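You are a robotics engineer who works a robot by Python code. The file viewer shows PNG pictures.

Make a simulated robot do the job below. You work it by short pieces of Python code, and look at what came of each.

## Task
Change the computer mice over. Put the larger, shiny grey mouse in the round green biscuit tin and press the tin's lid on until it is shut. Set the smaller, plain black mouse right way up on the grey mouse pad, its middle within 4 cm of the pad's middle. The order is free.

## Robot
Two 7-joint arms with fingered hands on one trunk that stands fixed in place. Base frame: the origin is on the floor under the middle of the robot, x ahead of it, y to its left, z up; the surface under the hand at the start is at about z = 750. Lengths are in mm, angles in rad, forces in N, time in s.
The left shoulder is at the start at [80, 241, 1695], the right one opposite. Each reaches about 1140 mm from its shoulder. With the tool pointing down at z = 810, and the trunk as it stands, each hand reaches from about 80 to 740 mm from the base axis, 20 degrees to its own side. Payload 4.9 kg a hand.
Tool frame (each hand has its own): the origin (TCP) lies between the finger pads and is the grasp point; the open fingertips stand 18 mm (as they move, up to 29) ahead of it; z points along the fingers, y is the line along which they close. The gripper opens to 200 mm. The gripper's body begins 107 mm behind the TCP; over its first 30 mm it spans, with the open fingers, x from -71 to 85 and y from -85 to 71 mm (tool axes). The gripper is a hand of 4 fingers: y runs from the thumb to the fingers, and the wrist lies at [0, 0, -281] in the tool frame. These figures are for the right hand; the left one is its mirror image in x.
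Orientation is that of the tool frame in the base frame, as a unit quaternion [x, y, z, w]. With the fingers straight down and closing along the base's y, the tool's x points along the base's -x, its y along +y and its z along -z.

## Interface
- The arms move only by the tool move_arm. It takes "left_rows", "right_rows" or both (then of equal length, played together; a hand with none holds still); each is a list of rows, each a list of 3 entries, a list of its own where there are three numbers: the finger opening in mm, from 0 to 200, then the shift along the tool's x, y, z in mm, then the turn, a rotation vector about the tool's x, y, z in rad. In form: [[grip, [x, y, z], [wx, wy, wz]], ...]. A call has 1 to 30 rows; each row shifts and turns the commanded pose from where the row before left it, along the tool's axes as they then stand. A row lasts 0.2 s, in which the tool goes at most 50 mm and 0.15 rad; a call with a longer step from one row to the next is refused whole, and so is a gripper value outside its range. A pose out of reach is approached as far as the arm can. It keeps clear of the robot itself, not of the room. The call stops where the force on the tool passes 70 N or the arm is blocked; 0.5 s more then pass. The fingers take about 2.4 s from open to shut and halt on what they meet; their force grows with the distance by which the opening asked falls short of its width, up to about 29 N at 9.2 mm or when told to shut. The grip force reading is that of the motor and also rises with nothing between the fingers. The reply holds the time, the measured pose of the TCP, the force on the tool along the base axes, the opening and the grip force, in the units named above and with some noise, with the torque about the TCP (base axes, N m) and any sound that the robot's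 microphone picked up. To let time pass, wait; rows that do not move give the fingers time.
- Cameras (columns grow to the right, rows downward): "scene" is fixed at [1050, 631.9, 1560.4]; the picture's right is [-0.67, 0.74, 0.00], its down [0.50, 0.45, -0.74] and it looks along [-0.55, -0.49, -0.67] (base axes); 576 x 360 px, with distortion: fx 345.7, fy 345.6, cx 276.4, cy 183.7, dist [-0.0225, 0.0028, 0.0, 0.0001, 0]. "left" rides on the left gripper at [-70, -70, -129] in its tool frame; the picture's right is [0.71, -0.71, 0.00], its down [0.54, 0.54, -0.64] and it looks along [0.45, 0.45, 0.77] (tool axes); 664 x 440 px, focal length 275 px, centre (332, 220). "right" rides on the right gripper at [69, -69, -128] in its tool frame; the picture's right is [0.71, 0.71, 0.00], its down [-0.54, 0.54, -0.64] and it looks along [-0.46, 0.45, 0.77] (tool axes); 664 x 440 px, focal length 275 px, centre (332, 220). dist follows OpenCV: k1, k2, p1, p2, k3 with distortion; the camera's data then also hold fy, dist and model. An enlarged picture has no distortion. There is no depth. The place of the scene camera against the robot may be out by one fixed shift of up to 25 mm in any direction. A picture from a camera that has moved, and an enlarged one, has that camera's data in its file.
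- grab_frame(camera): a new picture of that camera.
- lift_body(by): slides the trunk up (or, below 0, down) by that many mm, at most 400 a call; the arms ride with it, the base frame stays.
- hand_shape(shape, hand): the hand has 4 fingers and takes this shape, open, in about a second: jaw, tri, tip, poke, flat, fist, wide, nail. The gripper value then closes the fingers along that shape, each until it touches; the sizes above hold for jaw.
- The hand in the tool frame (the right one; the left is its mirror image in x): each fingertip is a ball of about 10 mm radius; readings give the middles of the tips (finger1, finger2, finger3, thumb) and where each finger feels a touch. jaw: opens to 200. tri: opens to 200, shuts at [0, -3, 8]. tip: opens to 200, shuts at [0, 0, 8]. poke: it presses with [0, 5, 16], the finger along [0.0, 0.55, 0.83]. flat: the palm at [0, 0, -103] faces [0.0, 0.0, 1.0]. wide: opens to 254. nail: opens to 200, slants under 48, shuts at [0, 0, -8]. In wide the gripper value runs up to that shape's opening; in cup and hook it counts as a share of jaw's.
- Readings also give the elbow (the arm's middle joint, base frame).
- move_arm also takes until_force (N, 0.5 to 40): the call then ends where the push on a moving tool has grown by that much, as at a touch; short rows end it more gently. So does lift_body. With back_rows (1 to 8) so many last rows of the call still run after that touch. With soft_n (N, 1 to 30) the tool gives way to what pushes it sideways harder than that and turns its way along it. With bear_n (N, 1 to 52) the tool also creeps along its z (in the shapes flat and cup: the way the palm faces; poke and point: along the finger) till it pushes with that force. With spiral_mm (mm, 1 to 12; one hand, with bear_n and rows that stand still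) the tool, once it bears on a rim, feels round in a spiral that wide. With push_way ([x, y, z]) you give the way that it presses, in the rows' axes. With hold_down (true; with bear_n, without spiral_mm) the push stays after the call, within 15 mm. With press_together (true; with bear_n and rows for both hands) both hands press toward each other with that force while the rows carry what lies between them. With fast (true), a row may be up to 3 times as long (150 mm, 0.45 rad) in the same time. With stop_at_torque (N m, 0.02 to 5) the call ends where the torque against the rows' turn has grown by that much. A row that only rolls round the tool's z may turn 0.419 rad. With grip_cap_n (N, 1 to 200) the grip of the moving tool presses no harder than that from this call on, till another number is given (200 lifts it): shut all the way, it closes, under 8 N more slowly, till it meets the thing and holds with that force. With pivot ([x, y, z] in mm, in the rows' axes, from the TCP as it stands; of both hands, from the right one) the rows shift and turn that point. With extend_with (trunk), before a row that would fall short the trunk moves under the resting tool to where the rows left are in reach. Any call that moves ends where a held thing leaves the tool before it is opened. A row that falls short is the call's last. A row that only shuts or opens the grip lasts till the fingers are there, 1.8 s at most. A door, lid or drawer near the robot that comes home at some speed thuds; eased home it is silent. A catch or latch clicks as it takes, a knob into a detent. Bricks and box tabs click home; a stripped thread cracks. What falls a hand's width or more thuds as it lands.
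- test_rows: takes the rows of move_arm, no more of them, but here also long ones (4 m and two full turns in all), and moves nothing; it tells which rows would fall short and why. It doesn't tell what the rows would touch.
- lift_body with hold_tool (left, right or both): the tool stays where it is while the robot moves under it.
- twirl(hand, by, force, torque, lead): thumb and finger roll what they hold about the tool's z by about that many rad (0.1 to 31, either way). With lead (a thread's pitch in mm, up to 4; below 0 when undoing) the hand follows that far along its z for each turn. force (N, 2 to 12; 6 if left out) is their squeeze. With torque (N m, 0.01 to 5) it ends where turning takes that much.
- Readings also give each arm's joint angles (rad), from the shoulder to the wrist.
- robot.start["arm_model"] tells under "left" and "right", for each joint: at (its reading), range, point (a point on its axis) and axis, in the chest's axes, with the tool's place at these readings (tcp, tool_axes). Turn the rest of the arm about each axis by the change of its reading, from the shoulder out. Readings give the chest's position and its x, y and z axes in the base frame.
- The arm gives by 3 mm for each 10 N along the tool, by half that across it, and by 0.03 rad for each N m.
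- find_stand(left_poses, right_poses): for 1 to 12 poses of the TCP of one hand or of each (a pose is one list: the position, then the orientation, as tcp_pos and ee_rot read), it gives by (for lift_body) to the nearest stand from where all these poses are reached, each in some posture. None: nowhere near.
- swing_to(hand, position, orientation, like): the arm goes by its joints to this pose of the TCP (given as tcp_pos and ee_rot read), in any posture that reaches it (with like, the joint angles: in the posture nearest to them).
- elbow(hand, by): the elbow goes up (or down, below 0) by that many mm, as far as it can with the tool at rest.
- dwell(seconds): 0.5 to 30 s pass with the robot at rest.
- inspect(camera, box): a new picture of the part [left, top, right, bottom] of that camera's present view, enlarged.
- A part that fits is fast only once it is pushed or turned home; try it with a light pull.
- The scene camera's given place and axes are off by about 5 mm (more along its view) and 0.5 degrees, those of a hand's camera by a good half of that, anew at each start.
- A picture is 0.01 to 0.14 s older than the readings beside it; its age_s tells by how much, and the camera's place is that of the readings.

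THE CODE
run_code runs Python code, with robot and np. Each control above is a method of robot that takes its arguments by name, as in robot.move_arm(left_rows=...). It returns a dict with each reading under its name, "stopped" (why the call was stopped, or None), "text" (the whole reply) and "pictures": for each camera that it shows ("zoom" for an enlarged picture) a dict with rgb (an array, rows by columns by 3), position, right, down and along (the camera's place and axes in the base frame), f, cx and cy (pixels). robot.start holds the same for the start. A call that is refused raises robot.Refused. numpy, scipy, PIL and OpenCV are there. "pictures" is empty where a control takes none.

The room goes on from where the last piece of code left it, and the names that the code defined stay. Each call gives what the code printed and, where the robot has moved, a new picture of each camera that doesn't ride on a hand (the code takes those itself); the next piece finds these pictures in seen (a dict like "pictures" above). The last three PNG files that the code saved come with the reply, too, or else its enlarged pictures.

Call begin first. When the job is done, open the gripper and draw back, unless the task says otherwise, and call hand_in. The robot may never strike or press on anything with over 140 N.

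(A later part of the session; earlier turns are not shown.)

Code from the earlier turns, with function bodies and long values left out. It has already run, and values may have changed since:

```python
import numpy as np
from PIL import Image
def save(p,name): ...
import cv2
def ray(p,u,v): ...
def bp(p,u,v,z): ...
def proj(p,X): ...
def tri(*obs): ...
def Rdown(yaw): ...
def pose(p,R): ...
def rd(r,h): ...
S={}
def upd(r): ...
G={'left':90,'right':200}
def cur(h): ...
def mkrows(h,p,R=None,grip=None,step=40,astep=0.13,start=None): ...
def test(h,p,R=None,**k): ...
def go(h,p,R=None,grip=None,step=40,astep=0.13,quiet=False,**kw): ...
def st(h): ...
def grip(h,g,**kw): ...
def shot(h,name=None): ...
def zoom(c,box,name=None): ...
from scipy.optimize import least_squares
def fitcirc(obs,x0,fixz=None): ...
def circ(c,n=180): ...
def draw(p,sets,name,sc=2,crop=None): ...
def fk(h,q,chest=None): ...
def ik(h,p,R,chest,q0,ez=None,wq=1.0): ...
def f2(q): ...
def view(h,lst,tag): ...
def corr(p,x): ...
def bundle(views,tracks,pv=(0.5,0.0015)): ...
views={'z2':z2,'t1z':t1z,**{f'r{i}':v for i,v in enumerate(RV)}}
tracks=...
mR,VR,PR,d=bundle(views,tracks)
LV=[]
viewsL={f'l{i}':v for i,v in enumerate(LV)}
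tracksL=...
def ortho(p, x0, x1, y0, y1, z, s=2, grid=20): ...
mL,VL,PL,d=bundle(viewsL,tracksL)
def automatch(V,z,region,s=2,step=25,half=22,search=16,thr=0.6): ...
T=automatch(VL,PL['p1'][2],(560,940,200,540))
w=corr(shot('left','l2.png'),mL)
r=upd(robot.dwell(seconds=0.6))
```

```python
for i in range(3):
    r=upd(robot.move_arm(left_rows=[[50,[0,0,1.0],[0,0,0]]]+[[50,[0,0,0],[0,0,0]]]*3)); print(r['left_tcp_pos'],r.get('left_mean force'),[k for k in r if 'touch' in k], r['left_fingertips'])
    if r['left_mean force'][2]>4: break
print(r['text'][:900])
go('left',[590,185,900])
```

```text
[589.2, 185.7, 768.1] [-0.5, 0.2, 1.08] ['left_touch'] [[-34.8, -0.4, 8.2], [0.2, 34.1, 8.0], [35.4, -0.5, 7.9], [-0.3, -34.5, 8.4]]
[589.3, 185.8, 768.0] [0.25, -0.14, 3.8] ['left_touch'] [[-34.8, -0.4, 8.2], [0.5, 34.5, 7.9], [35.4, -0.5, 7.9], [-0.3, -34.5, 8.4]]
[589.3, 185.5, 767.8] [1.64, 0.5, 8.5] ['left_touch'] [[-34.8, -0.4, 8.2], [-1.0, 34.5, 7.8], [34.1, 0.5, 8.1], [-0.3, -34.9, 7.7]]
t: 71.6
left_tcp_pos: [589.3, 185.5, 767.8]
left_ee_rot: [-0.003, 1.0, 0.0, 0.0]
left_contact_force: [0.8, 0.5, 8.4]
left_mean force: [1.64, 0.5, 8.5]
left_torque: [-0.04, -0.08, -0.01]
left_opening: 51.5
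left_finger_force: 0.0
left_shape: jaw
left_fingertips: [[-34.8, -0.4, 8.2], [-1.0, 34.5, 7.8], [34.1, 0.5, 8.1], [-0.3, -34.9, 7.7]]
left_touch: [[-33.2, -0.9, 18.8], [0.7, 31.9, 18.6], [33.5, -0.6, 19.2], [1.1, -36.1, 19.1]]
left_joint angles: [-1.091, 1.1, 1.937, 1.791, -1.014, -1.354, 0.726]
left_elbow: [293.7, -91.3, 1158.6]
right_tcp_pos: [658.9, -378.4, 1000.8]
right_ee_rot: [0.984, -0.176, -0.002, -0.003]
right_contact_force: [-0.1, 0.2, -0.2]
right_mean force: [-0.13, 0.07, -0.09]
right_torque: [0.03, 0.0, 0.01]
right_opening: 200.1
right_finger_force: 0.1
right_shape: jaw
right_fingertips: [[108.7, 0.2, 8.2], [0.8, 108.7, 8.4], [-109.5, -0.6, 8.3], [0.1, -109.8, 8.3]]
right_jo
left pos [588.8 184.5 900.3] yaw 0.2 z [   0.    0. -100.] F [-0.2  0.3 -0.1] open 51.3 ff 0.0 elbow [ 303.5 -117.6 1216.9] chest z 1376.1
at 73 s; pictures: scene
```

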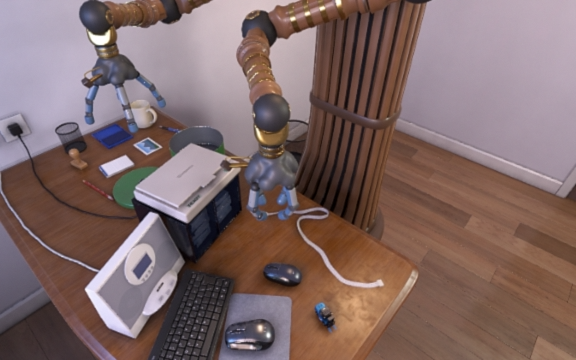

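```python
ZT=749.7
def bundle2(views,tracks,zfix,pv=(0.7,0.002),show=()):
    names=list(tracks); vn=list(views)
    def solve(x):
        m,d=x[:6],x[6:].reshape(-1,6)
        V={k:corr(views[k],m+d[i]) for i,k in enumerate(vn)}; X={}
        for n in names:
            if n in zfix: X[n]=np.mean([bp(V[k],*uv,zfix[n]) for k,uv in tracks[n].items()],0)
            else: X[n]=tri(*[(V[k],*uv) for k,uv in tracks[n].items()])[0]
        return m,d,V,X
    def res(x):
        m,d,V,X=solve(x); out=[]
        for n in names:
            for k,uv in tracks[n].items(): out+=list((proj(V[k],X[n])-uv)/0.7)
        out=np.array(out); out=np.sign(out)*np.sqrt(2*(np.sqrt(1+out**2)-1))
        return np.r_[out,m[:3]/3,m[3:]/0.006,(d[:,:3]/pv[0]).ravel(),(d[:,3:]/pv[1]).ravel()]
    s=least_squares(res,np.zeros(6+6*len(vn)),x_scale=np.tile([1,1,1,.002,.002,.002],len(vn)+1),max_nfev=15)
    m,d,V,X=solve(s.x); nobs=2*sum(len(t) for t in tracks.values())
    print('mount',m[:3],np.degrees(m[3:]).round(2).tolist(),'rms px',0.7*np.sqrt(np.mean(s.fun[:nobs]**2)))
    print(d[:,:3],np.degrees(d[:,3:]).round(2).tolist())
    for n in show: print(n,X[n])
    return m,V,X
VL['l4']=corr(LV[4],mL); viewsL['l4']=LV[4]
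T=automatch(VL,756.5,(500,940,160,540),step=30)
padpoly=np.array([[680,345],[825,465],[940,330],[790,205]],'f4')
TT={};zf={}
for n,t in T.items():
    X,e=tri(*[(VL[k],*uv) for k,uv in t.items()])
    if max(e)<1.2 and abs(X[2]-757)<3:
        TT[n]=t
        if cv2.pointPolygonTest(padpoly,(float(X[0]),float(X[1])),True)<-10: zf[n]=ZT
print(len(TT),len(zf))
tracksL['blogo']['l4']=(273,175); tracksL['bT']['l4']=(347,174); del tracksL['blogo']['l3']; del tracksL['glogo']['l3']
mL,VL,PL=bundle2(viewsL,{**tracksL,**TT},zf,show=list(tracksL))
print('pad z',np.median([PL[n][2] for n in TT if n not in zf]))
T=automatch(VR,741,(480,860,-560,-120),step=25)
TR={};zfR={}
for n,t in T.items():
    X,e=tri(*[(VR[k],*uv) for k,uv in t.items()])
    if max(e)<1.0 and abs(X[2]-740.5)<2.5 and np.hypot(X[0]-716,X[1]+302)>115 and np.hypot(X[0]-482,X[1]+290)>115: TR[n]=t; zfR[n]=ZT
print(len(T),len(TR))
zfR['X']=ZT
mR,VR,PR=bundle2(views,{**tracks,**TR},zfR,show=list(tracks))
```

```text
60 39
mount [ 1.7 -4.1 -0.4] [0.21, 0.07, 0.06] rms px 0.2144707955807692
[[-0.2 -0.3 -0.3]
 [ 0.2  0.1 -0. ]
 [ 0.2  0.2  0.4]
 [ 0.1 -0.2 -0.3]
 [-0.2 -0.   0.1]] [[0.1, 0.03, -0.05], [-0.06, 0.02, 0.03], [-0.04, -0.01, 0.02], [0.01, -0.01, 0.02], [0.0, -0.03, -0.02]]
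glogo [810.4 364.7 788.8]
blogo [645.6 314.6 782.6]
bT [663.5 277.3 784.1]
gT [841.8 332.4 791.9]
p1 [694.1 343.6 751.8]
p2 [828.6 449.1 751.3]
pad z 751.9136463697168
87 45
mount [ 0.9  0.9 -4.6] [-0.04, -0.14, 0.03] rms px 0.3499816057498225
[[ 0.3 -0.6  0.3]
 [-0.6  0.4  0. ]
 [ 0.2  0.   0.2]
 [-0.2  0.1 -0.3]
 [-0.3  0.2 -0.6]
 [ 0.6  0.  -0.5]
 [-0.  -0.1  0.6]] [[0.12, 0.03, 0.01], [-0.12, -0.11, -0.05], [0.04, -0.02, -0.02], [-0.01, -0.02, 0.04], [-0.02, -0.0, -0.02], [0.01, 0.09, 0.03], [-0.03, 0.02, 0.01]]
A [ 605.2 -459.8  751.6]
B [ 535.8 -459.5  751.6]
N [ 671.1 -437.9  754.6]
K [ 714.5 -302.6  781. ]
X [ 605.3 -156.1  749.7]
at 73 s; pictures: none, as the robot has not moved
```

```python
def ortho2(p,c,ang,L,W,z,s=4,grid=10):
    a=np.radians(ang); ex=np.array([np.cos(a),np.sin(a),0]); ey=np.array([-np.sin(a),np.cos(a),0])
    xs=np.arange(L,-L,-1/s); ys=np.arange(W,-W,-1/s); X,Y=np.meshgrid(xs,ys,indexing='ij')
    D=np.array([c[0],c[1],z])+X[...,None]*ex+Y[...,None]*ey-p['position']
    w=D@p['along']; u=p['cx']+p['f']*(D@p['right'])/w; v=p['cy']+p['f']*(D@p['down'])/w
    im=cv2.remap(p['rgb'],u.astype('f4'),v.astype('f4'),cv2.INTER_CUBIC)
    for x in range(-(L//grid)*grid,L+1,grid):
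        for y in range(-(W//grid)*grid,W+1,grid):
            cv2.circle(im,(int(round((W-y)*s)),int(round((L-x)*s))),1 if (x or y) else 3,(0,255,0) if (x and y) else (255,0,0),-1)
    return im
gc=[828,346]; ga=-45.8
Image.fromarray(np.hstack([ortho2(VL[k],gc,ga,95,50,762) for k in ('l0','l2','l3')])).save('o.png')
print('key Ctrl',tri((VL['l2'],133,40),(VL['l3'],460,23)),'key <-',tri((VL['l2'],160,9),(VL['l3'],492,50)))
# pad corners by edge lines
def line(p,a,b,z): return bp(p,*a,z)[:2],bp(p,*b,z)[:2]
def isect(l1,l2):
    A=np.c_[l1[1]-l1[0],l2[0]-l2[1]]; t=np.linalg.solve(A,l2[0]-l1[0]); return l1[0]+t[0]*(l1[1]-l1[0])
v=VL['l2']
E=[line(v,(250,17),(425,172),752),line(v,(430,213),(298,368),752),line(v,(262,373),(108,280),752),line(v,(100,243),(200,42),752)]
C=np.array([isect(E[i],E[(i+1)%4]) for i in range(4)]); padc=C.mean(0); print(C,padc,[np.linalg.norm(C[i]-C[i-1]) for i in range(4)])
```

```text
key Ctrl (array([833.3, 226.5, 768.8]), [0.1, 0.1]) key <- (array([814.6, 218.7, 770. ]), [0.4, 0.4])
[[688.9 344.8]
 [831.1 453.6]
 [927.  330. ]
 [785.2 221.3]] [808.  337.4] [np.float64(156.58781690758408), np.float64(179.00328865753895), np.float64(156.5592447412702), np.float64(178.69140671716104)]
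at 73 s; pictures: o.png
```

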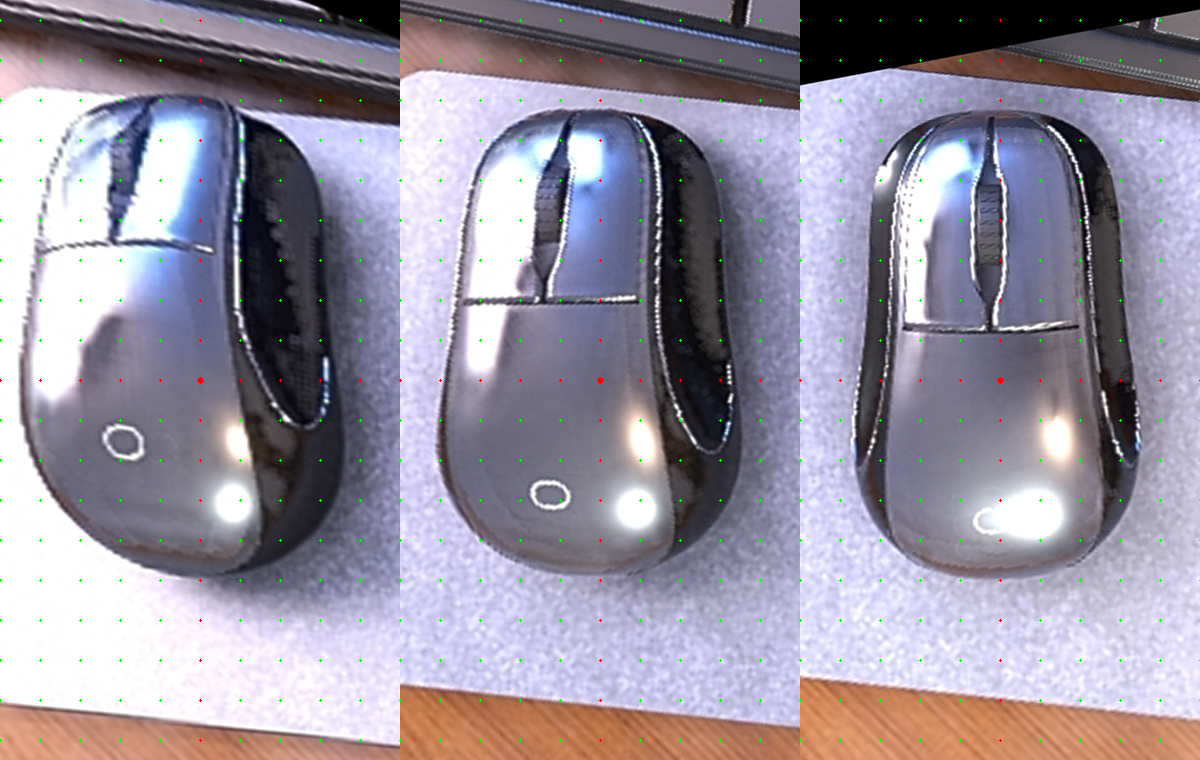

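```python
def u2(a): return np.array([np.cos(np.radians(a)),np.sin(np.radians(a))])
gcen=np.array(gc)+9.5*u2(ga)+0.7*u2(ga+90); print(gcen)
gg=gcen-4*u2(ga)
print(test('left',[gg[0],gg[1],900],Rdown(ga-45)))
go('left',[gg[0],gg[1],900],Rdown(ga-45),grip=122)
print(test('left',[gg[0],gg[1],773],Rdown(ga-45)))
go('left',[gg[0],gg[1],830],Rdown(ga-45))
upd(robot.dwell(seconds=0.5)); st('left'); print(f2(S['left_joint angles']))
a=corr(shot('left','l.png'),mL)
def tips(h,dz=0):
    p,R=cur(h); return p+R.apply(np.array(S[h+'_fingertips']))+[0,0,dz]
Tp=tips('left'); print(Tp)
_=draw(a,[circ([t[0],t[1],765,10],30) for t in Tp],'d1.png')
_=zoom('scene',[170,240,330,360],'s.png')
```

```text
[835.1 339.7]
every row is in reach
left fingertips at the last pose, as now bent (base frame): [[832.0, 310.0, 890.0], [867.0, 343.0, 890.0], [833.0, 379.0, 890.0], [798.0, 344.0, 890.0]]
left pos [834.9 344.  898.1] yaw -90.8 z [  -0.4   -0.4 -100. ] F [-0.6  0.2 -0.2] open 121.9 ff 0.1 elbow [ 481.   124.  1207.5] chest z 1378.3
every row is in reach
left fingertips at the last pose, as now bent (base frame): [[830.0, 272.0, 765.0], [902.0, 342.0, 765.0], [831.0, 414.0, 765.0], [760.0, 343.0, 764.0]]
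left pos [831.7 341.4 828.7] yaw -90.6 z [   0.3    0.3 -100. ] F [-0.2  0.5  0.5] open 122.0 ff 0.0 elbow [ 470.1  138.1 1180.3] chest z 1375.8
left pos [830.6 343.3 827.6] yaw -90.6 z [   0.3    0.3 -100. ] F [ 0.5 -0.3 -0.7] open 122.0 ff 0.0 elbow [ 470.1  138.1 1180.3] chest z 1375.8
[-0.36 1.10 1.39 0.99 -1.08 -1.45 -0.63]
[[829.7 272.1 818.9]
 [902.3 342.1 819.8]
 [831.8 415.1 819.8]
 [759.8 344.  818.8]]
at 78 s; pictures: scene, l.png, d1.png, s.png
```

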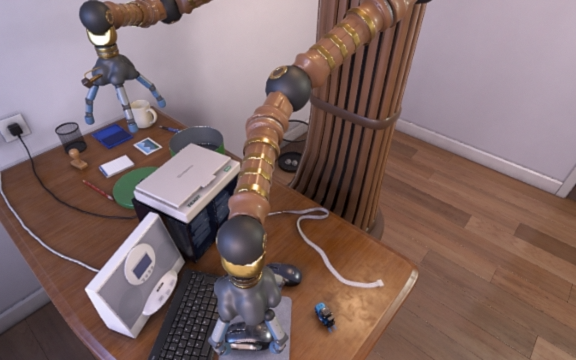

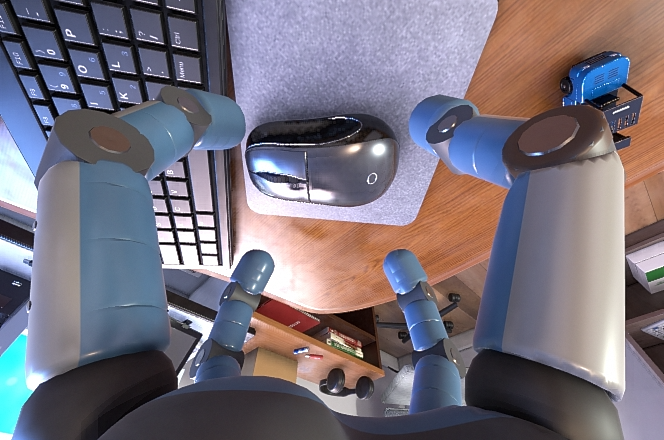

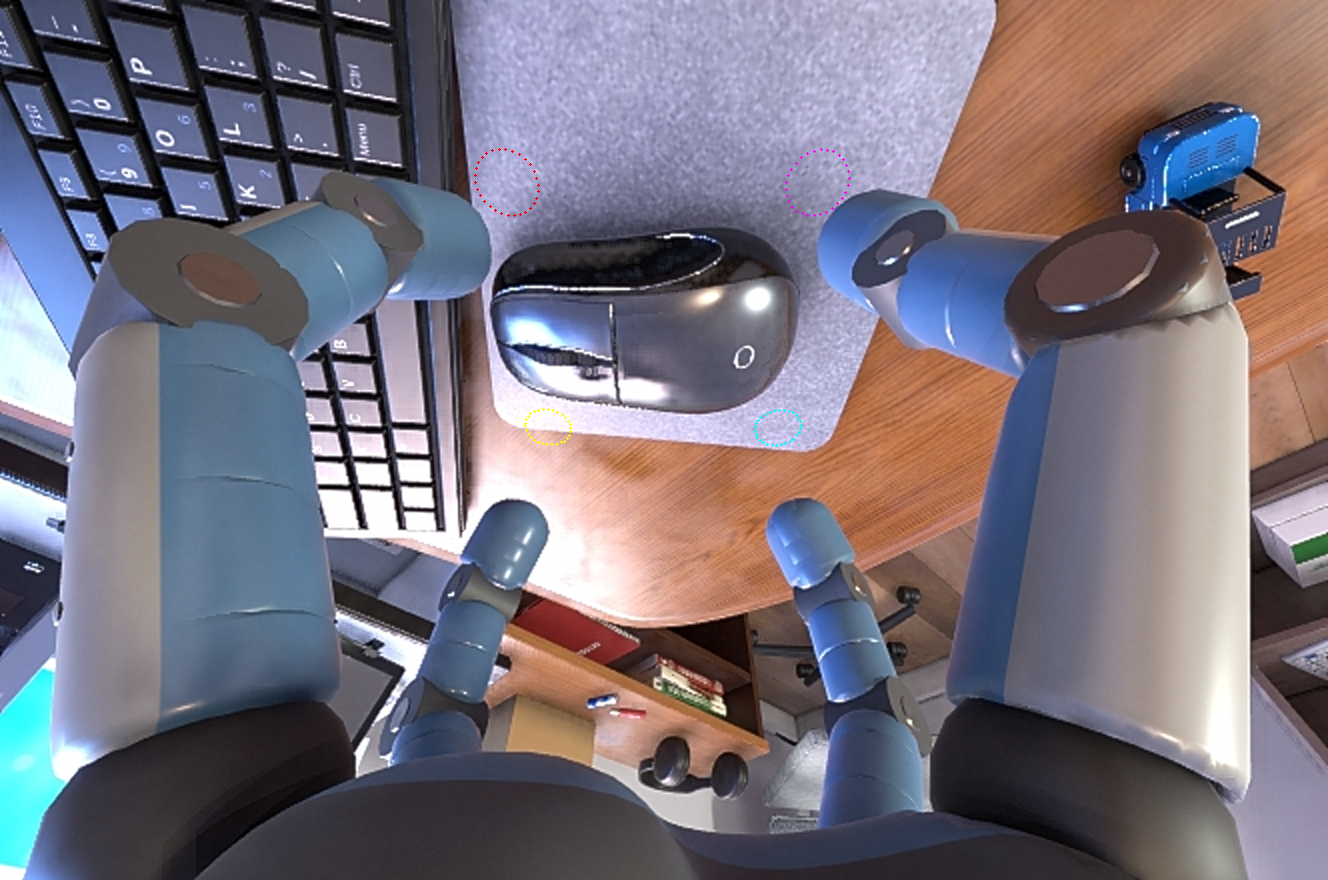

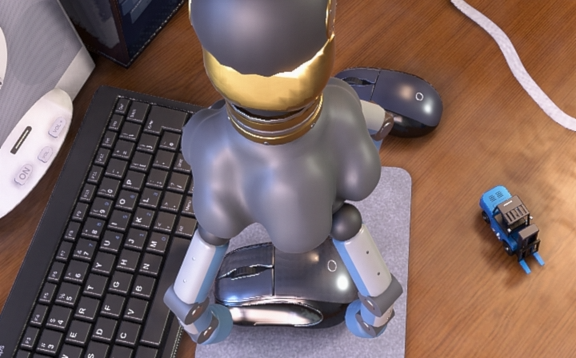

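```python
grip('left',114)
gg=gcen-5*u2(ga)
go('left',[gg[0],gg[1],800],Rdown(ga-45),step=15)
go('left',[gg[0],gg[1],774],Rdown(ga-45),step=5,until_force=4)
upd(robot.dwell(seconds=0.5)); st('left'); print(S.get('left_touch'))
a=corr(shot('left','l.png'),mL)
```

```text
left pos [831.4 343.3 800.7] yaw -90.6 z [   0.3    0.3 -100. ] F [-0.1  0.1 -0.7] open 113.6 ff 0.1 elbow [ 468.1  153.1 1170. ] chest z 1375.8
left pos [831.  342.2 774.3] yaw -90.6 z [  -0.7   -0.1 -100. ] F [ 0.7  0.5 -0.1] open 113.6 ff 0.0 elbow [ 466.8  167.2 1167.5] chest z 1377.9
left pos [831.6 343.6 774.5] yaw -90.6 z [  -0.4   -0.1 -100. ] F [-0.2  0.3 -0.6] open 113.6 ff 0.1 elbow [ 466.8  167.2 1167.5] chest z 1377.9
[[-33.2, -0.9, 18.8], [0.7, 31.9, 18.6], [33.5, -0.6, 19.2], [1.1, -36.1, 19.1]]
at 82 s; pictures: scene, l.png
```

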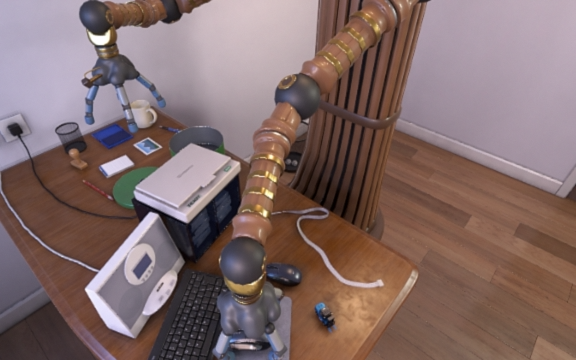

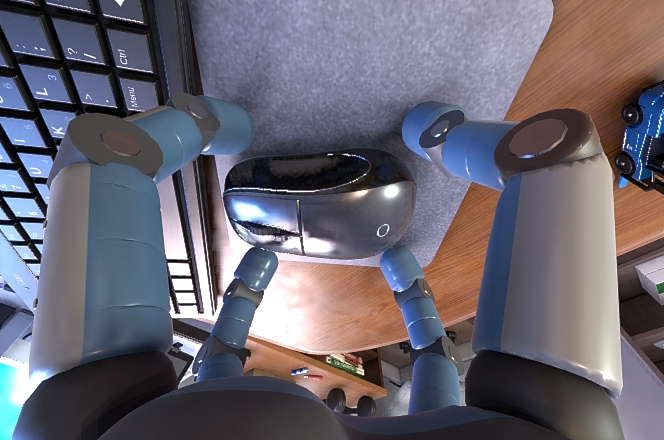

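```python
def upd(r):
    if 't' in r and 'left_tcp_pos' in r:
        for k in ('left_touch','right_touch','left_mean force','right_mean force'): S.pop(k,None)
    for k,v in r.items():
        if k!='pictures': S[k]=v
    return r
def hand(h): print(h,'open',S[h+'_opening'],'ff',S[h+'_finger_force'],'tips',S[h+'_fingertips'],'touch',S.get(h+'_touch'),'meanF',S.get(h+'_mean force'),'T',S[h+'_torque'])
upd(robot.move_arm(left_rows=[[114,[0,0,1.5],[0,0,0]]]))
r=grip('left',0,grip_cap_n=10); print(r['stopped']); hand('left')
upd(robot.dwell(seconds=0.8)); st('left'); hand('left')
a=corr(shot('left','l.png'),mL)
```

```text
None
left open 85.9 ff 10.4 tips [[-50.9, -2.2, 7.3], [2.0, 50.7, 6.6], [52.8, 2.3, 8.1], [-0.6, -52.6, 7.9]] touch [[-46.5, 3.4, 11.3], [-3.2, 47.3, 11.4], [45.3, -2.0, 7.9], [1.6, -44.2, 8.4]] meanF [-0.07, 0.14, 0.43] T [-0.12, -0.05, 0.0]
left pos [831.8 342.9 773.2] yaw -90.6 z [  -0.3   -0.3 -100. ] F [-1.   0.7  1.5] open 85.8 ff 10.0 elbow [ 466.2  163.9 1164.5] chest z 1377.9
left open 85.8 ff 10.0 tips [[-51.2, -0.8, 6.9], [1.5, 52.0, 7.7], [52.9, 0.8, 7.8], [-0.6, -52.6, 7.9]] touch [[-45.6, 3.2, 10.4], [-2.9, 47.1, 11.6], [47.7, -2.1, 8.3], [2.3, -45.1, 7.2]] meanF [0.11, 0.47, 0.86] T [-0.04, -0.05, 0.0]
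at 85 s; pictures: scene, l.png
```

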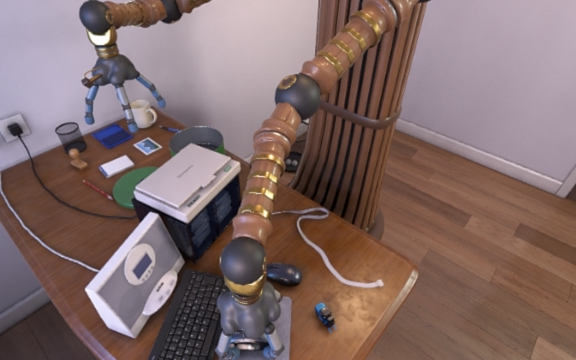

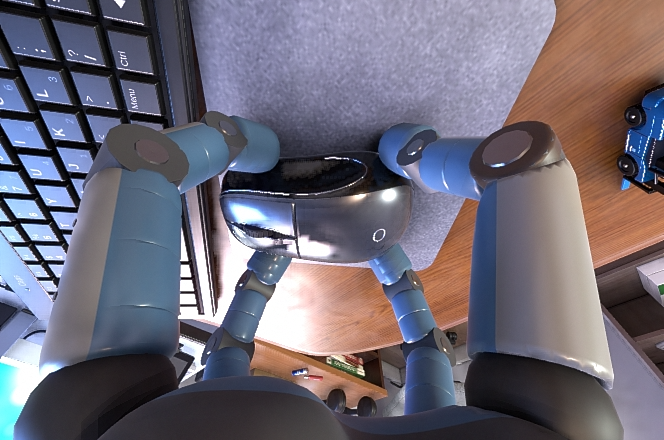

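```python
p,R=cur('left'); graspL=(p.copy(),R)
go('left',p+[0,0,24],R,step=6); upd(robot.dwell(seconds=0.8)); hand('left')
a=corr(shot('left','l.png'),mL)
if len(S.get('left_touch',[]))>=3:
    go('left',p+[-10,10,110],R,step=20); upd(robot.dwell(seconds=0.8)); hand('left')
    b=corr(shot('left','l2.png'),mL)
    _=zoom('scene',[170,240,330,360],'s.png')
```

```text
left pos [831.3 342.5 794.9] yaw -90.6 z [  -0.6    0.  -100. ] F [ 0.   0.1 -0.9] open 84.8 ff 9.8 elbow [ 467.7  155.2 1169.8] chest z 1377.9
left open 84.8 ff 9.6 tips [[-48.5, 0.5, 7.1], [0.6, 50.3, 7.6], [52.9, 0.8, 7.8], [-0.6, -52.6, 7.9]] touch [[-45.5, 4.3, 14.8], [-2.3, 46.5, 15.3], [46.3, -1.8, 8.1], [1.6, -45.5, 7.8]] meanF [0.07, -0.07, -1.36] T [0.01, -0.02, 0.03]
left pos [820.7 354.2 885.9] yaw -90.6 z [  -0.3    0.  -100. ] F [-0.2 -0.1 -0.9] open 84.5 ff 10.0 elbow [ 471.4  124.  1195.5] chest z 1375.6
left open 84.5 ff 9.6 tips [[-48.6, 0.6, 7.2], [0.6, 50.3, 7.6], [52.9, 0.8, 7.8], [-0.6, -52.6, 7.9]] touch [[-46.1, 3.1, 14.5], [-3.0, 46.7, 14.9], [45.9, -2.5, 8.5], [1.9, -45.0, 7.4]] meanF [-0.08, 0.18, -0.87] T [0.03, -0.01, 0.0]
at 90 s; pictures: scene, l.png, l2.png, s.png
```

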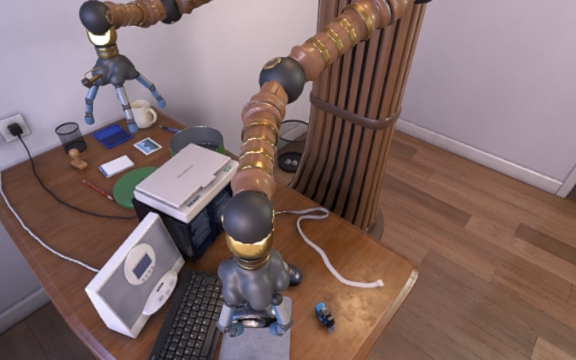

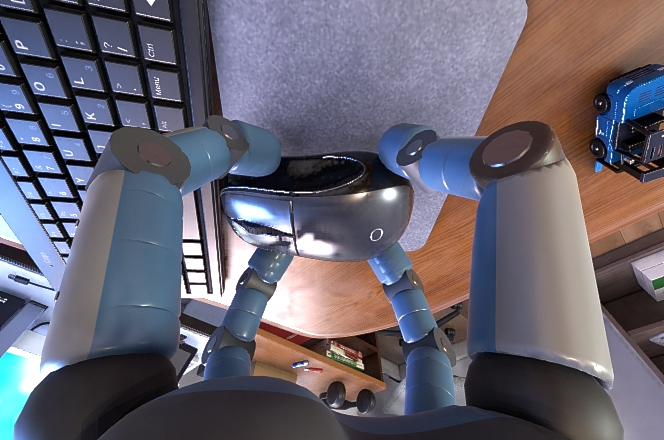

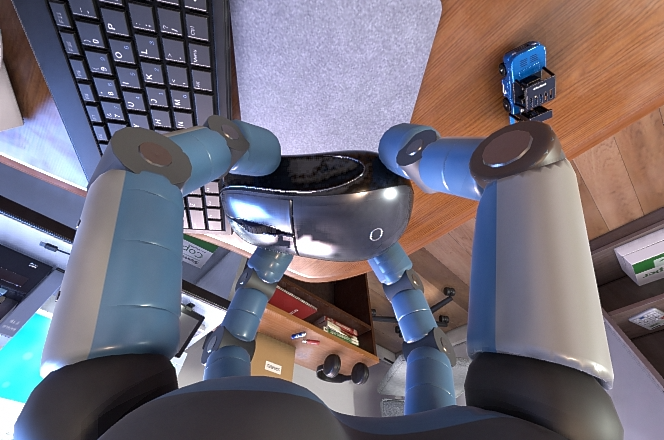

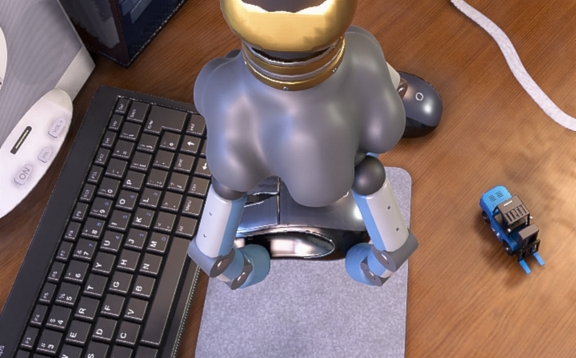

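```python
def path_rows(h,wps,step=120):
    rows=[];s=cur(h)
    for p,R in wps:
        rows+=mkrows(h,p,R,step=step,astep=0.4,start=s); s=(np.array(p,float),R)
    return rows
def testp(h,wps): return robot.test_rows(**{h+'_rows':path_rows(h,wps)})['text']
print(testp('left',[([600,200,850],Rdown(-60)),([585,165,850],Rdown(-45)),([585,165,771],Rdown(-45))]))
print(testp('left',[([560,200,850],Rdown(-90)),([445,120,850],Rdown(-135)),([445,0,850],Rdown(-135)),([445,0,771],Rdown(-135))]))
for chest in (1377,1450,1520):
    for p,yaw in [([585,165,771],0),([585,165,1000],0),([445,0,771],-90),([482,-290,771],-90),([482,-290,900],-90),([715,-302,780],-90)]:
        q,e,el=ik('right',np.array(p),Rdown(yaw),chest,[1.09,1.15,-1.4,1.8,1.19,-1.8,0]); print(chest,p,f2(q),'%.1f'%e,el)
print(robot.find_stand(right_poses=[pose([585,165,771],Rdown(0))])['text'],robot.find_stand(left_poses=[pose([445,0,771],Rdown(-135))])['text'])
```

```text
every row is in reach
left fingertips at the last pose, as now bent (base frame): [[620.0, 131.0, 763.0], [620.0, 202.0, 764.0], [549.0, 204.0, 763.0], [548.0, 130.0, 763.0]]
every row is in reach
left fingertips at the last pose, as now bent (base frame): [[410.0, -33.0, 763.0], [480.0, -33.0, 765.0], [483.0, 38.0, 763.0], [408.0, 39.0, 763.0]]
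1377 [585, 165, 771] [0.06 0.98 -1.57 1.34 0.99 -1.44 -0.25] 0.0 [ 452.1 -220.8 1126.9]
1377 [585, 165, 1000] [0.09 1.22 -1.42 1.61 1.22 -1.73 -0.10] 0.0 [ 503.8 -238.6 1229.7]
1377 [445, 0, 771] [0.81 0.47 -1.75 1.97 0.48 -1.85 1.10] 0.0 [ 243.4 -354.4  974.3]
1377 [482, -290, 771] [1.46 0.78 -1.96 2.04 0.71 -1.66 0.71] 0.0 [ 149.7 -538.5 1047.9]
1377 [482, -290, 900] [1.39 0.81 -1.72 2.24 0.87 -1.92 0.78] 0.0 [ 178.3 -547.6 1064. ]
1377 [715, -302, 780] [0.85 0.89 -1.46 1.40 0.88 -1.54 0.52] 0.0 [ 340.9 -477.5 1098.6]
1450 [585, 165, 771] [0.00 0.92 -1.59 1.18 0.96 -1.32 -0.31] 0.0 [ 433.5 -200.6 1176.4]
1450 [585, 165, 1000] [0.10 1.14 -1.48 1.56 1.13 -1.65 -0.14] 0.0 [ 488.9 -238.3 1265.3]
1450 [445, 0, 771] [0.87 0.44 -1.84 1.83 0.42 -1.69 1.05] 0.0 [ 225.8 -352.2 1040. ]
1450 [482, -290, 771] [1.47 0.75 -2.05 1.90 0.65 -1.51 0.67] 0.0 [ 145.4 -525.8 1108.9]
1450 [482, -290, 900] [1.44 0.80 -1.87 2.14 0.77 -1.77 0.73] 0.0 [ 158.2 -544.  1127.9]
1450 [715, -302, 780] [0.81 0.84 -1.49 1.24 0.85 -1.41 0.46] 0.0 [ 340.3 -454.5 1153.1]
1520 [585, 165, 771] [-0.09 0.86 -1.58 0.97 0.96 -1.19 -0.38] 0.0 [ 413.8 -169.  1228.6]
1520 [585, 165, 1000] [0.09 1.06 -1.53 1.48 1.06 -1.56 -0.19] 0.0 [ 473.  -233.8 1303.5]
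1520 [445, 0, 771] [0.88 0.40 -1.88 1.66 0.38 -1.54 1.01] 0.0 [ 214.5 -341.2 1103.3]
1520 [482, -290, 771] [1.45 0.70 -2.09 1.74 0.60 -1.38 0.63] 0.0 [ 146.7 -507.  1164.3]
1520 [482, -290, 900] [1.47 0.78 -1.98 2.02 0.70 -1.63 0.70] 0.0 [ 148.4 -536.6 1188.9]
1520 [715, -302, 780] [0.73 0.80 -1.49 1.05 0.85 -1.27 0.40] 0.0 [ 348.3 -425.2 1210.8]
by: 0.0 by: 0.0
at 90 s; pictures: scene
```

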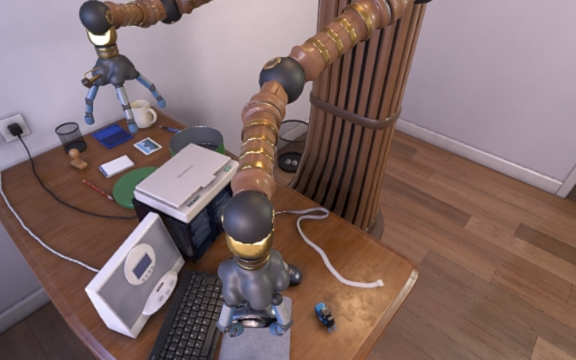

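```python
p,R=cur('left')
go('left',[760,300,855],Rdown(-88),step=20)
go('left',[582,168,855],Rdown(-70),step=20); hand('left')
go('left',[582,168,790],Rdown(-70),step=15); hand('left')
r=go('left',[582,168,768],Rdown(-70),step=3,until_force=2.5)
upd(robot.dwell(seconds=0.6)); st('left'); hand('left')
a=corr(shot('left','l.png'),mL)
```

```text
left pos [760.7 300.3 856. ] yaw -88.2 z [   0.3    0.  -100. ] F [ 0.5  0.  -1.4] open 84.4 ff 10.3 elbow [ 422.5   52.4 1162.1] chest z 1377.5
left pos [582.3 167.5 853.5] yaw -70.3 z [   0.1   -0.6 -100. ] F [ 0.3 -0.2 -0.4] open 84.3 ff 10.2 elbow [ 262.7  -98.6 1147.9] chest z 1376.4
left open 84.3 ff 10.2 tips [[-48.6, 0.6, 7.2], [0.7, 50.1, 7.6], [51.7, 1.3, 7.8], [-0.6, -52.6, 7.9]] touch [[-46.6, 4.7, 15.1], [-3.0, 47.4, 15.8], [45.9, -2.1, 7.6], [2.5, -44.2, 7.7]] meanF None T [0.01, -0.03, 0.01]
left pos [582.2 168.9 789.4] yaw -69.8 z [  -0.2    0.1 -100. ] F [ 1.  -0.7 -1.1] open 84.3 ff 9.6 elbow [ 257.3  -84.1 1122.8] chest z 1376.5
left open 84.3 ff 9.6 tips [[-48.6, 0.6, 7.2], [0.7, 50.1, 7.6], [51.7, 1.3, 7.8], [-0.6, -52.6, 7.9]] touch [[-46.1, 4.3, 15.5], [-3.4, 47.3, 15.9], [46.0, -2.9, 7.9], [1.6, -45.2, 8.4]] meanF None T [0.03, 0.04, 0.0]
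STOPPED stopped in row 8 (left hand): the force on the tool changed by as much as was asked; the commanded pose now lies on the row's line, as far along as the tool got
left pos [581.7 168.5 776. ] yaw -69.8 z [   0.1    0.2 -100. ] F [-0.1  0.6 -0.2] open 79.4 ff 9.9 elbow [ 251.9  -81.6 1114.3] chest z 1376.4
left pos [581.6 168.5 776.1] yaw -69.8 z [   0.1    0.2 -100. ] F [ 0.9  0.6 -0.4] open 79.4 ff 9.6 elbow [ 251.9  -81.6 1114.3] chest z 1376.4
left open 79.4 ff 9.6 tips [[-48.3, -3.7, 7.3], [4.7, 47.2, 7.3], [41.0, 0.1, 5.4], [0.6, -43.4, 5.2]] touch [[-46.4, 0.8, 17.1], [-1.1, 45.0, 16.7], [33.2, -0.1, 6.3], [-1.0, -34.4, 8.7]] meanF [0.14, 0.06, -1.25] T [-0.03, 0.04, 0.0]
at 98 s; pictures: scene, l.png
```

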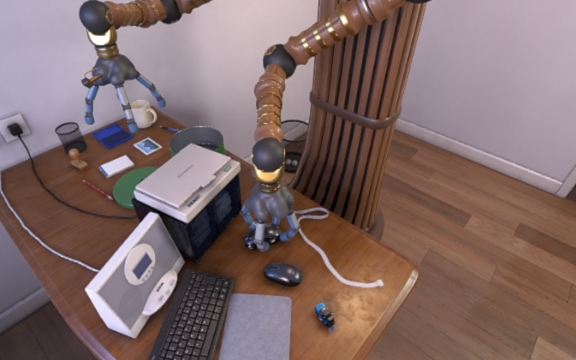

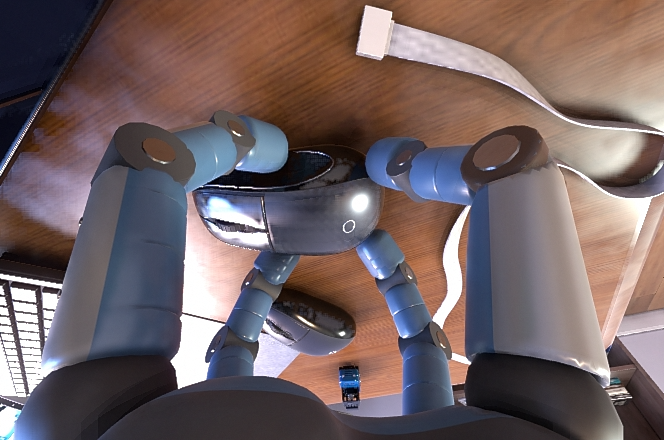

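```python
for i in range(4):
    r=upd(robot.move_arm(left_rows=[[0,[0,0,1.5],[0,0,0]]]+[[0,[0,0,0],[0,0,0]]]*3)); print(S['left_tcp_pos'],S['left_mean force'],S['left_opening'],r['stopped'])
    if S['left_mean force'][2]>0.5: break
hand('left')
upd(robot.move_arm(left_rows=[[g,[0,0,0],[0,0,0]] for g in (85,95,110,120)])); G['left']=120
upd(robot.dwell(seconds=0.5)); hand('left')
a=corr(shot('left','l.png'),mL)
```

```text
[581.8, 168.4, 775.5] [0.01, 0.06, 2.52] 79.5 None
left open 79.5 ff 9.7 tips [[-47.1, -4.5, 7.2], [5.5, 47.2, 6.1], [41.0, 0.1, 5.4], [0.6, -43.4, 5.2]] touch [[-45.6, 0.0, 17.3], [-0.5, 44.7, 17.3], [33.5, -0.4, 6.6], [-0.2, -33.4, 8.1]] meanF [0.01, 0.06, 2.52] T [-0.04, 0.0, -0.01]
left open 119.3 ff 0.1 tips [[-68.7, 0.5, 7.7], [0.1, 68.8, 7.5], [69.7, 0.3, 7.2], [0.4, -70.1, 8.1]] touch None meanF [-0.13, -0.11, -0.27] T [0.01, -0.02, -0.01]
at 102 s; pictures: scene, l.png
```

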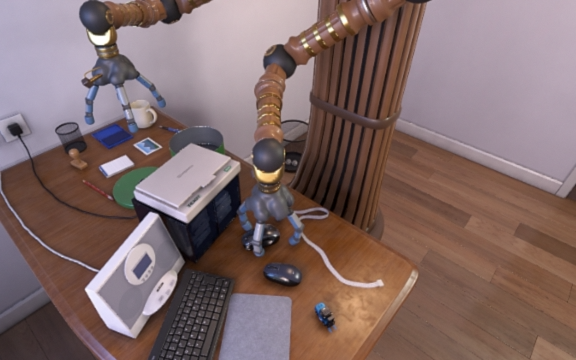

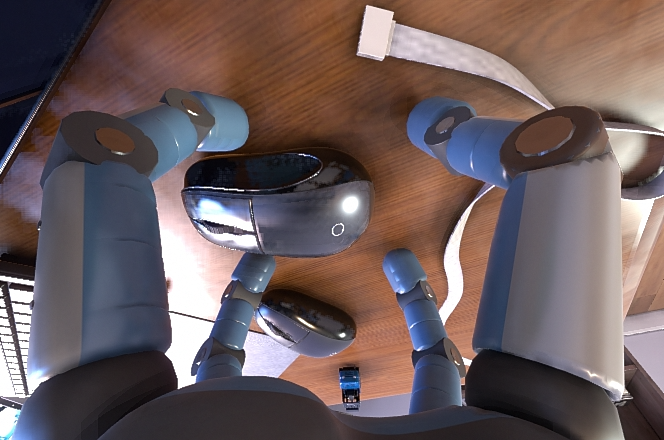

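```python
p,R=cur('left'); go('left',p+[0,0,30],R,step=10); go('left',p+[0,0,110],R)
ba=-64.4; bc=[657,291]
go('left',[bc[0],bc[1],880],Rdown(ba),grip=130)
upd(robot.dwell(seconds=0.5)); a=corr(shot('left','l.png'),mL)
Image.fromarray(np.hstack([ortho2(v,bc,ba,70,45,760,s=4) for v in (VL['l0'],VL['l1'],VL['l4'],a)])).save('o.png')
```

```text
left pos [580.1 167.2 803.5] yaw -69.8 z [   0.1    0.2 -100. ] F [-0.1  0.3 -0.4] open 119.3 ff 0.0 elbow [ 256.8  -87.2 1126. ] chest z 1375.5
left pos [584.8 170.1 882.7] yaw -69.8 z [   0.3    0.  -100. ] F [ 0.   0.2 -0.7] open 119.4 ff 0.0 elbow [ 270.2 -102.1 1158.3] chest z 1375.4
left pos [654.7 290.8 880.5] yaw -64.8 z [  -0.5    0.3 -100. ] F [ 0.5 -0.2 -0.7] open 128.8 ff 0.0 elbow [ 375.3  -16.5 1156.9] chest z 1374.6
at 106 s; pictures: scene, l.png, o.png
```

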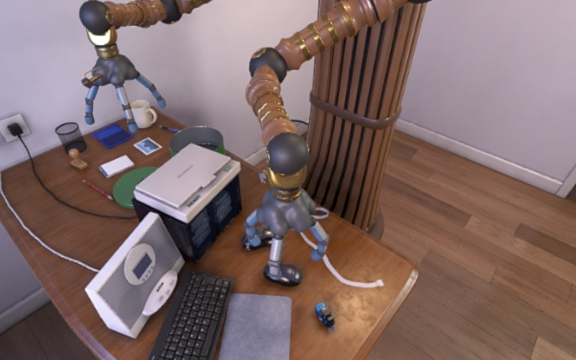

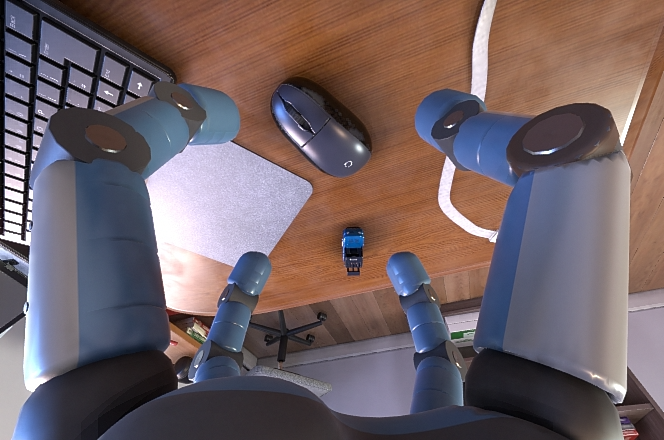

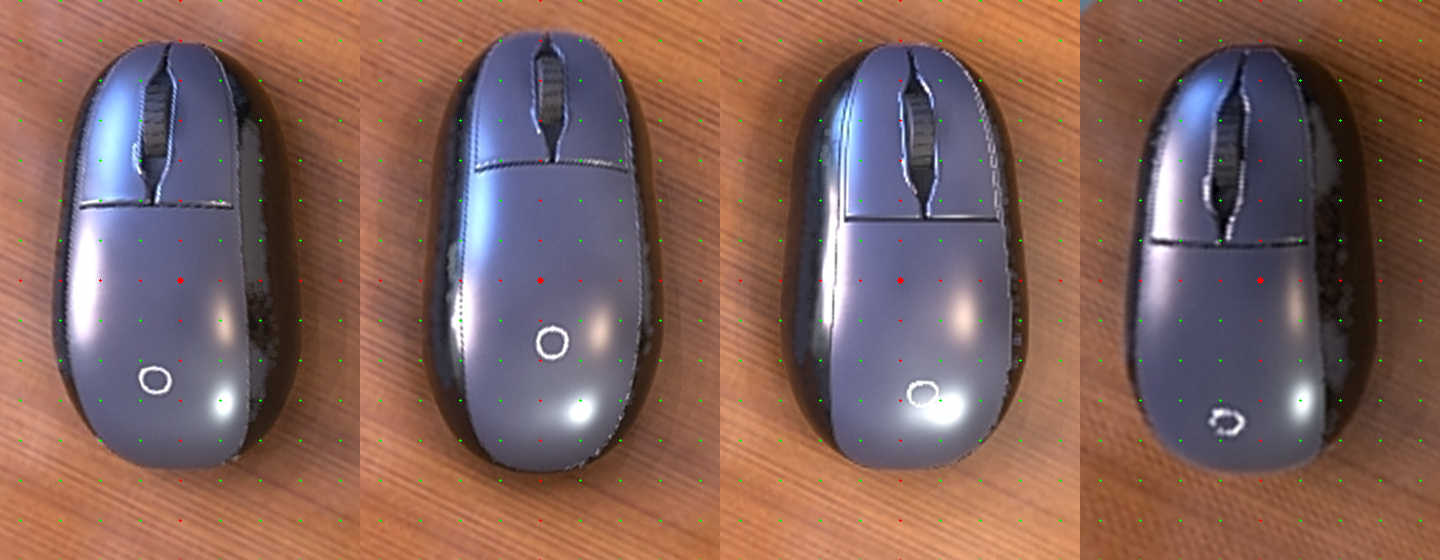

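```python
bcen=np.array(bc)+6*u2(ba)
go('left',[*bcen,805],Rdown(ba),step=25)
go('left',[*bcen,771],Rdown(ba),step=5,until_force=4)
upd(robot.dwell(seconds=0.5)); st('left'); hand('left')
if not S.get('left_touch'):
    r=grip('left',0,grip_cap_n=10); print(r['stopped']); hand('left')
    upd(robot.dwell(seconds=1.0)); st('left'); hand('left')
a=corr(shot('left','l.png'),mL)
```

```text
left pos [661.2 284.  804.8] yaw -64.4 z [   0.2   -0.1 -100. ] F [-0.1 -0.2  0.3] open 128.8 ff 0.0 elbow [ 363.2   -2.1 1130.2] chest z 1376.0
left pos [658.6 286.7 772.9] yaw -64.4 z [   0.3    0.1 -100. ] F [ 0.5  0.2 -0.9] open 128.8 ff 0.0 elbow [ 360.5    0.1 1121.7] chest z 1375.8
left pos [658.7 286.5 773.2] yaw -64.4 z [   0.4   -0.  -100. ] F [ 0.5 -0.5  0. ] open 128.8 ff 0.0 elbow [ 360.5    0.1 1121.7] chest z 1375.8
left open 128.8 ff 0.0 tips [[-73.7, -0.4, 7.9], [-0.1, 74.4, 7.8], [73.5, 0.0, 7.7], [-0.2, -74.0, 7.7]] touch None meanF [0.27, -0.07, 0.53] T [-0.03, -0.01, 0.0]
None
left open 68.1 ff 10.6 tips [[-57.9, 0.5, 8.0], [-0.1, 34.4, 7.7], [59.5, 0.1, 7.5], [0.0, -35.6, 8.4]] touch [[-50.7, 1.1, 10.0], [0.8, 27.9, 8.2], [51.5, -1.1, 11.0], [0.6, -28.9, 9.1]] meanF [0.16, -0.23, 0.37] T [0.0, 0.04, 0.0]
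left pos [658.8 286.5 773.1] yaw -64.4 z [  -0.5   -0.4 -100. ] F [-0.1  0.1  0.1] open 68.3 ff 10.8 elbow [ 360.2    3.3 1118.2] chest z 1375.8
left open 68.3 ff 10.8 tips [[-57.9, 0.5, 8.0], [-0.1, 34.4, 7.7], [59.5, 0.1, 7.5], [0.0, -35.6, 8.4]] touch [[-51.1, 1.2, 9.5], [1.6, 27.8, 8.8], [51.1, -1.8, 11.3], [1.1, -28.7, 8.3]] meanF [-0.19, 0.3, 0.06] T [0.01, 0.0, 0.01]
at 114 s; pictures: scene, l.png
```

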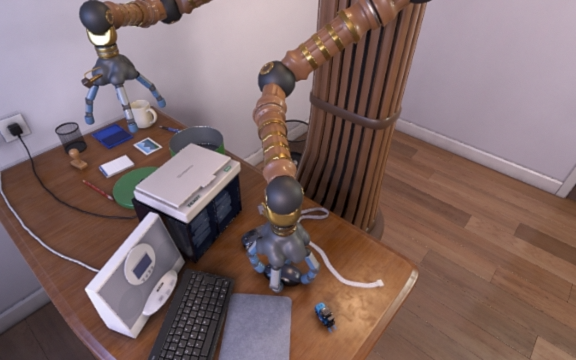

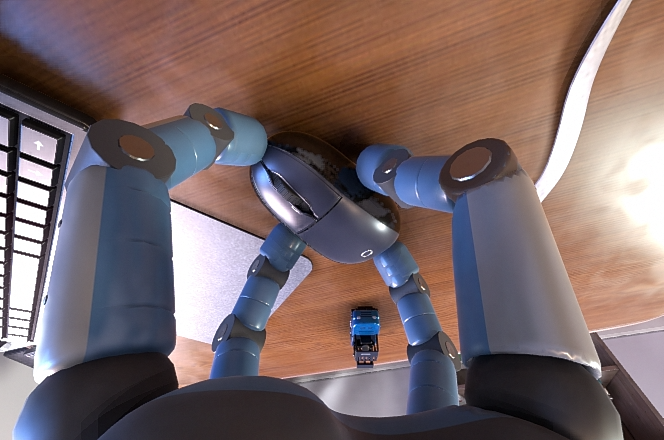

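```python
p,R=cur('left')
go('left',p+[0,0,24],R,step=6); upd(robot.dwell(seconds=0.6)); hand('left')
if len(S.get('left_touch',[]))>=3:
    go('left',p+[0,0,55],R,step=15)
    bt=padc-7*u2(-52.3); print(bt)
    go('left',[*bt,828],Rdown(-54),step=20); hand('left')
    go('left',[*bt,790],Rdown(-54),step=12); hand('left')
a=corr(shot('left','l.png'),mL)
```

```text
left pos [659.3 284.7 796.2] yaw -64.4 z [  -0.5   -0.4 -100. ] F [-0.7  0.3 -1. ] open 68.3 ff 10.0 elbow [ 364.1   -2.  1128.1] chest z 1375.8
left open 68.4 ff 10.2 tips [[-58.1, -0.7, 8.0], [-0.1, 34.4, 7.7], [59.5, 0.1, 7.5], [0.0, -35.6, 8.4]] touch [[-51.1, -0.2, 10.2], [-0.6, 27.5, 9.1], [52.0, -1.2, 11.4], [-0.5, -28.9, 9.1]] meanF [0.06, 0.13, -1.22] T [0.0, 0.0, -0.02]
left pos [657.7 287.3 828.5] yaw -64.4 z [  -0.5   -0.4 -100. ] F [-0.1  0.8 -1.6] open 68.4 ff 9.7 elbow [ 370.    -9.4 1139.7] chest z 1375.8
[803.8 343. ]
left pos [804.7 344.  830.6] yaw -53.6 z [  -0.4    0.  -100. ] F [-0.3  0.5 -2. ] open 68.4 ff 10.2 elbow [ 465.6  109.7 1188.6] chest z 1375.2
left open 68.4 ff 10.2 tips [[-57.3, 1.1, 7.8], [-0.1, 34.4, 7.7], [58.7, -0.7, 8.1], [0.0, -35.6, 8.4]] touch [[-51.2, 0.3, 9.6], [-0.1, 28.0, 8.4], [52.1, -1.4, 10.9], [0.9, -29.2, 9.2]] meanF None T [-0.04, -0.06, -0.02]
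left pos [804.6 342.6 787.2] yaw -54.3 z [   0.5    0.2 -100. ] F [-0.1  0.2 -0.6] open 68.4 ff 10.3 elbow [ 461.9  120.8 1171.9] chest z 1376.0
left open 68.4 ff 10.3 tips [[-57.3, 1.1, 7.8], [-0.1, 34.4, 7.7], [58.7, -0.7, 8.1], [0.0, -35.6, 8.4]] touch [[-51.4, 0.2, 11.0], [0.3, 28.1, 9.0], [51.8, -1.0, 11.2], [0.7, -28.8, 9.5]] meanF None T [0.0, -0.02, 0.02]
at 120 s; pictures: scene, l.png
```

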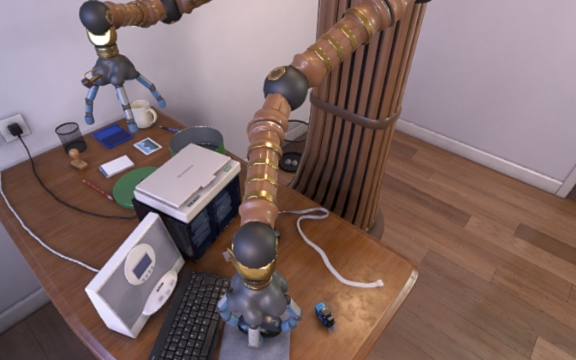

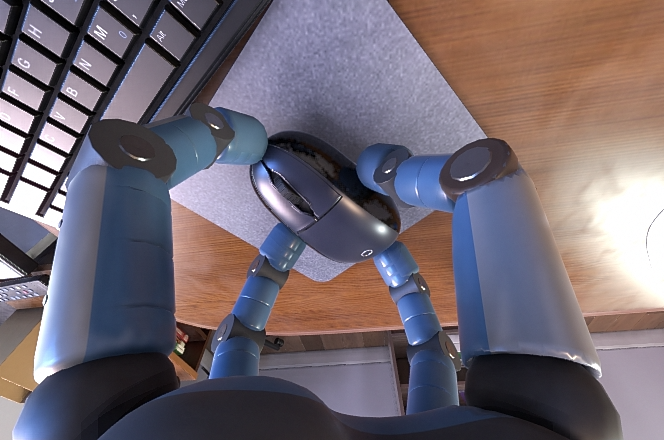

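```python
p,R=cur('left')
r=go('left',[p[0],p[1],771],R,step=3,until_force=2.5)
upd(robot.dwell(seconds=0.5)); st('left'); hand('left')
if cur('left')[0][2]<778:
    upd(robot.move_arm(left_rows=[[g,[0,0,0],[0,0,0]] for g in (75,90,105,120,124,124,124)])); G['left']=124
    upd(robot.dwell(seconds=0.5)); hand('left')
    if not S.get('left_touch'):
        p,R=cur('left'); go('left',p+[0,0,40],R,step=10); go('left',p+[0,0,130],R)
        go('left',[760,300,940],Rdown(-70),grip=200); upd(robot.dwell(seconds=0.5))
a=corr(shot('left','l.png'),mL)
Image.fromarray(ortho2(a,padc,-52.3,110,110,760,s=3)).save('o.png')
```

```text
STOPPED stopped in row 6 (left hand): the force on the tool changed by as much as was asked; the commanded pose now lies on the row's line, as far along as the tool got
left pos [804.6 343.2 775.5] yaw -54.3 z [   0.5    0.2 -100. ] F [-0.2 -0.6 -0.7] open 69.0 ff 10.2 elbow [ 458.7  126.5 1163.6] chest z 1376.0
left pos [804.5 343.2 775.5] yaw -54.3 z [   0.5    0.2 -100. ] F [1.  0.9 0.8] open 69.1 ff 9.9 elbow [ 458.7  126.5 1163.6] chest z 1376.0
left open 69.1 ff 9.9 tips [[-57.3, 1.1, 7.8], [-0.1, 34.4, 7.7], [58.7, -0.7, 8.1], [0.2, -35.9, 7.8]] touch [[-50.9, 0.5, 9.7], [-0.1, 27.9, 9.0], [51.6, -1.3, 10.6], [1.0, -29.8, 9.3]] meanF [0.05, 0.14, -0.14] T [0.04, 0.01, -0.03]
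left open 123.2 ff 0.0 tips [[-71.0, -0.2, 8.1], [-0.1, 71.4, 8.0], [71.2, -0.2, 7.3], [-0.2, -72.7, 7.4]] touch None meanF [0.09, -0.2, -0.1] T [0.02, -0.01, -0.01]
left pos [804.6 343.7 817.1] yaw -54.3 z [   0.7    0.1 -100. ] F [ 0.4 -0.5  0.6] open 123.2 ff 0.0 elbow [ 463.8  111.8 1176.6] chest z 1376.0
left pos [805.1 346.3 903.8] yaw -54.3 z [   0.7    0.1 -100. ] F [0.3 0.1 0.3] open 123.3 ff 0.1 elbow [ 470.    92.3 1216.5] chest z 1377.4
left pos [759.2 297.3 939. ] yaw -69.9 z [  -0.4    0.5 -100. ] F [ 0.7 -0.2 -0.5] open 197.0 ff 0.0 elbow [ 435.8   28.8 1206.2] chest z 1377.4
at 131 s; pictures: scene, l.png, o.png
```

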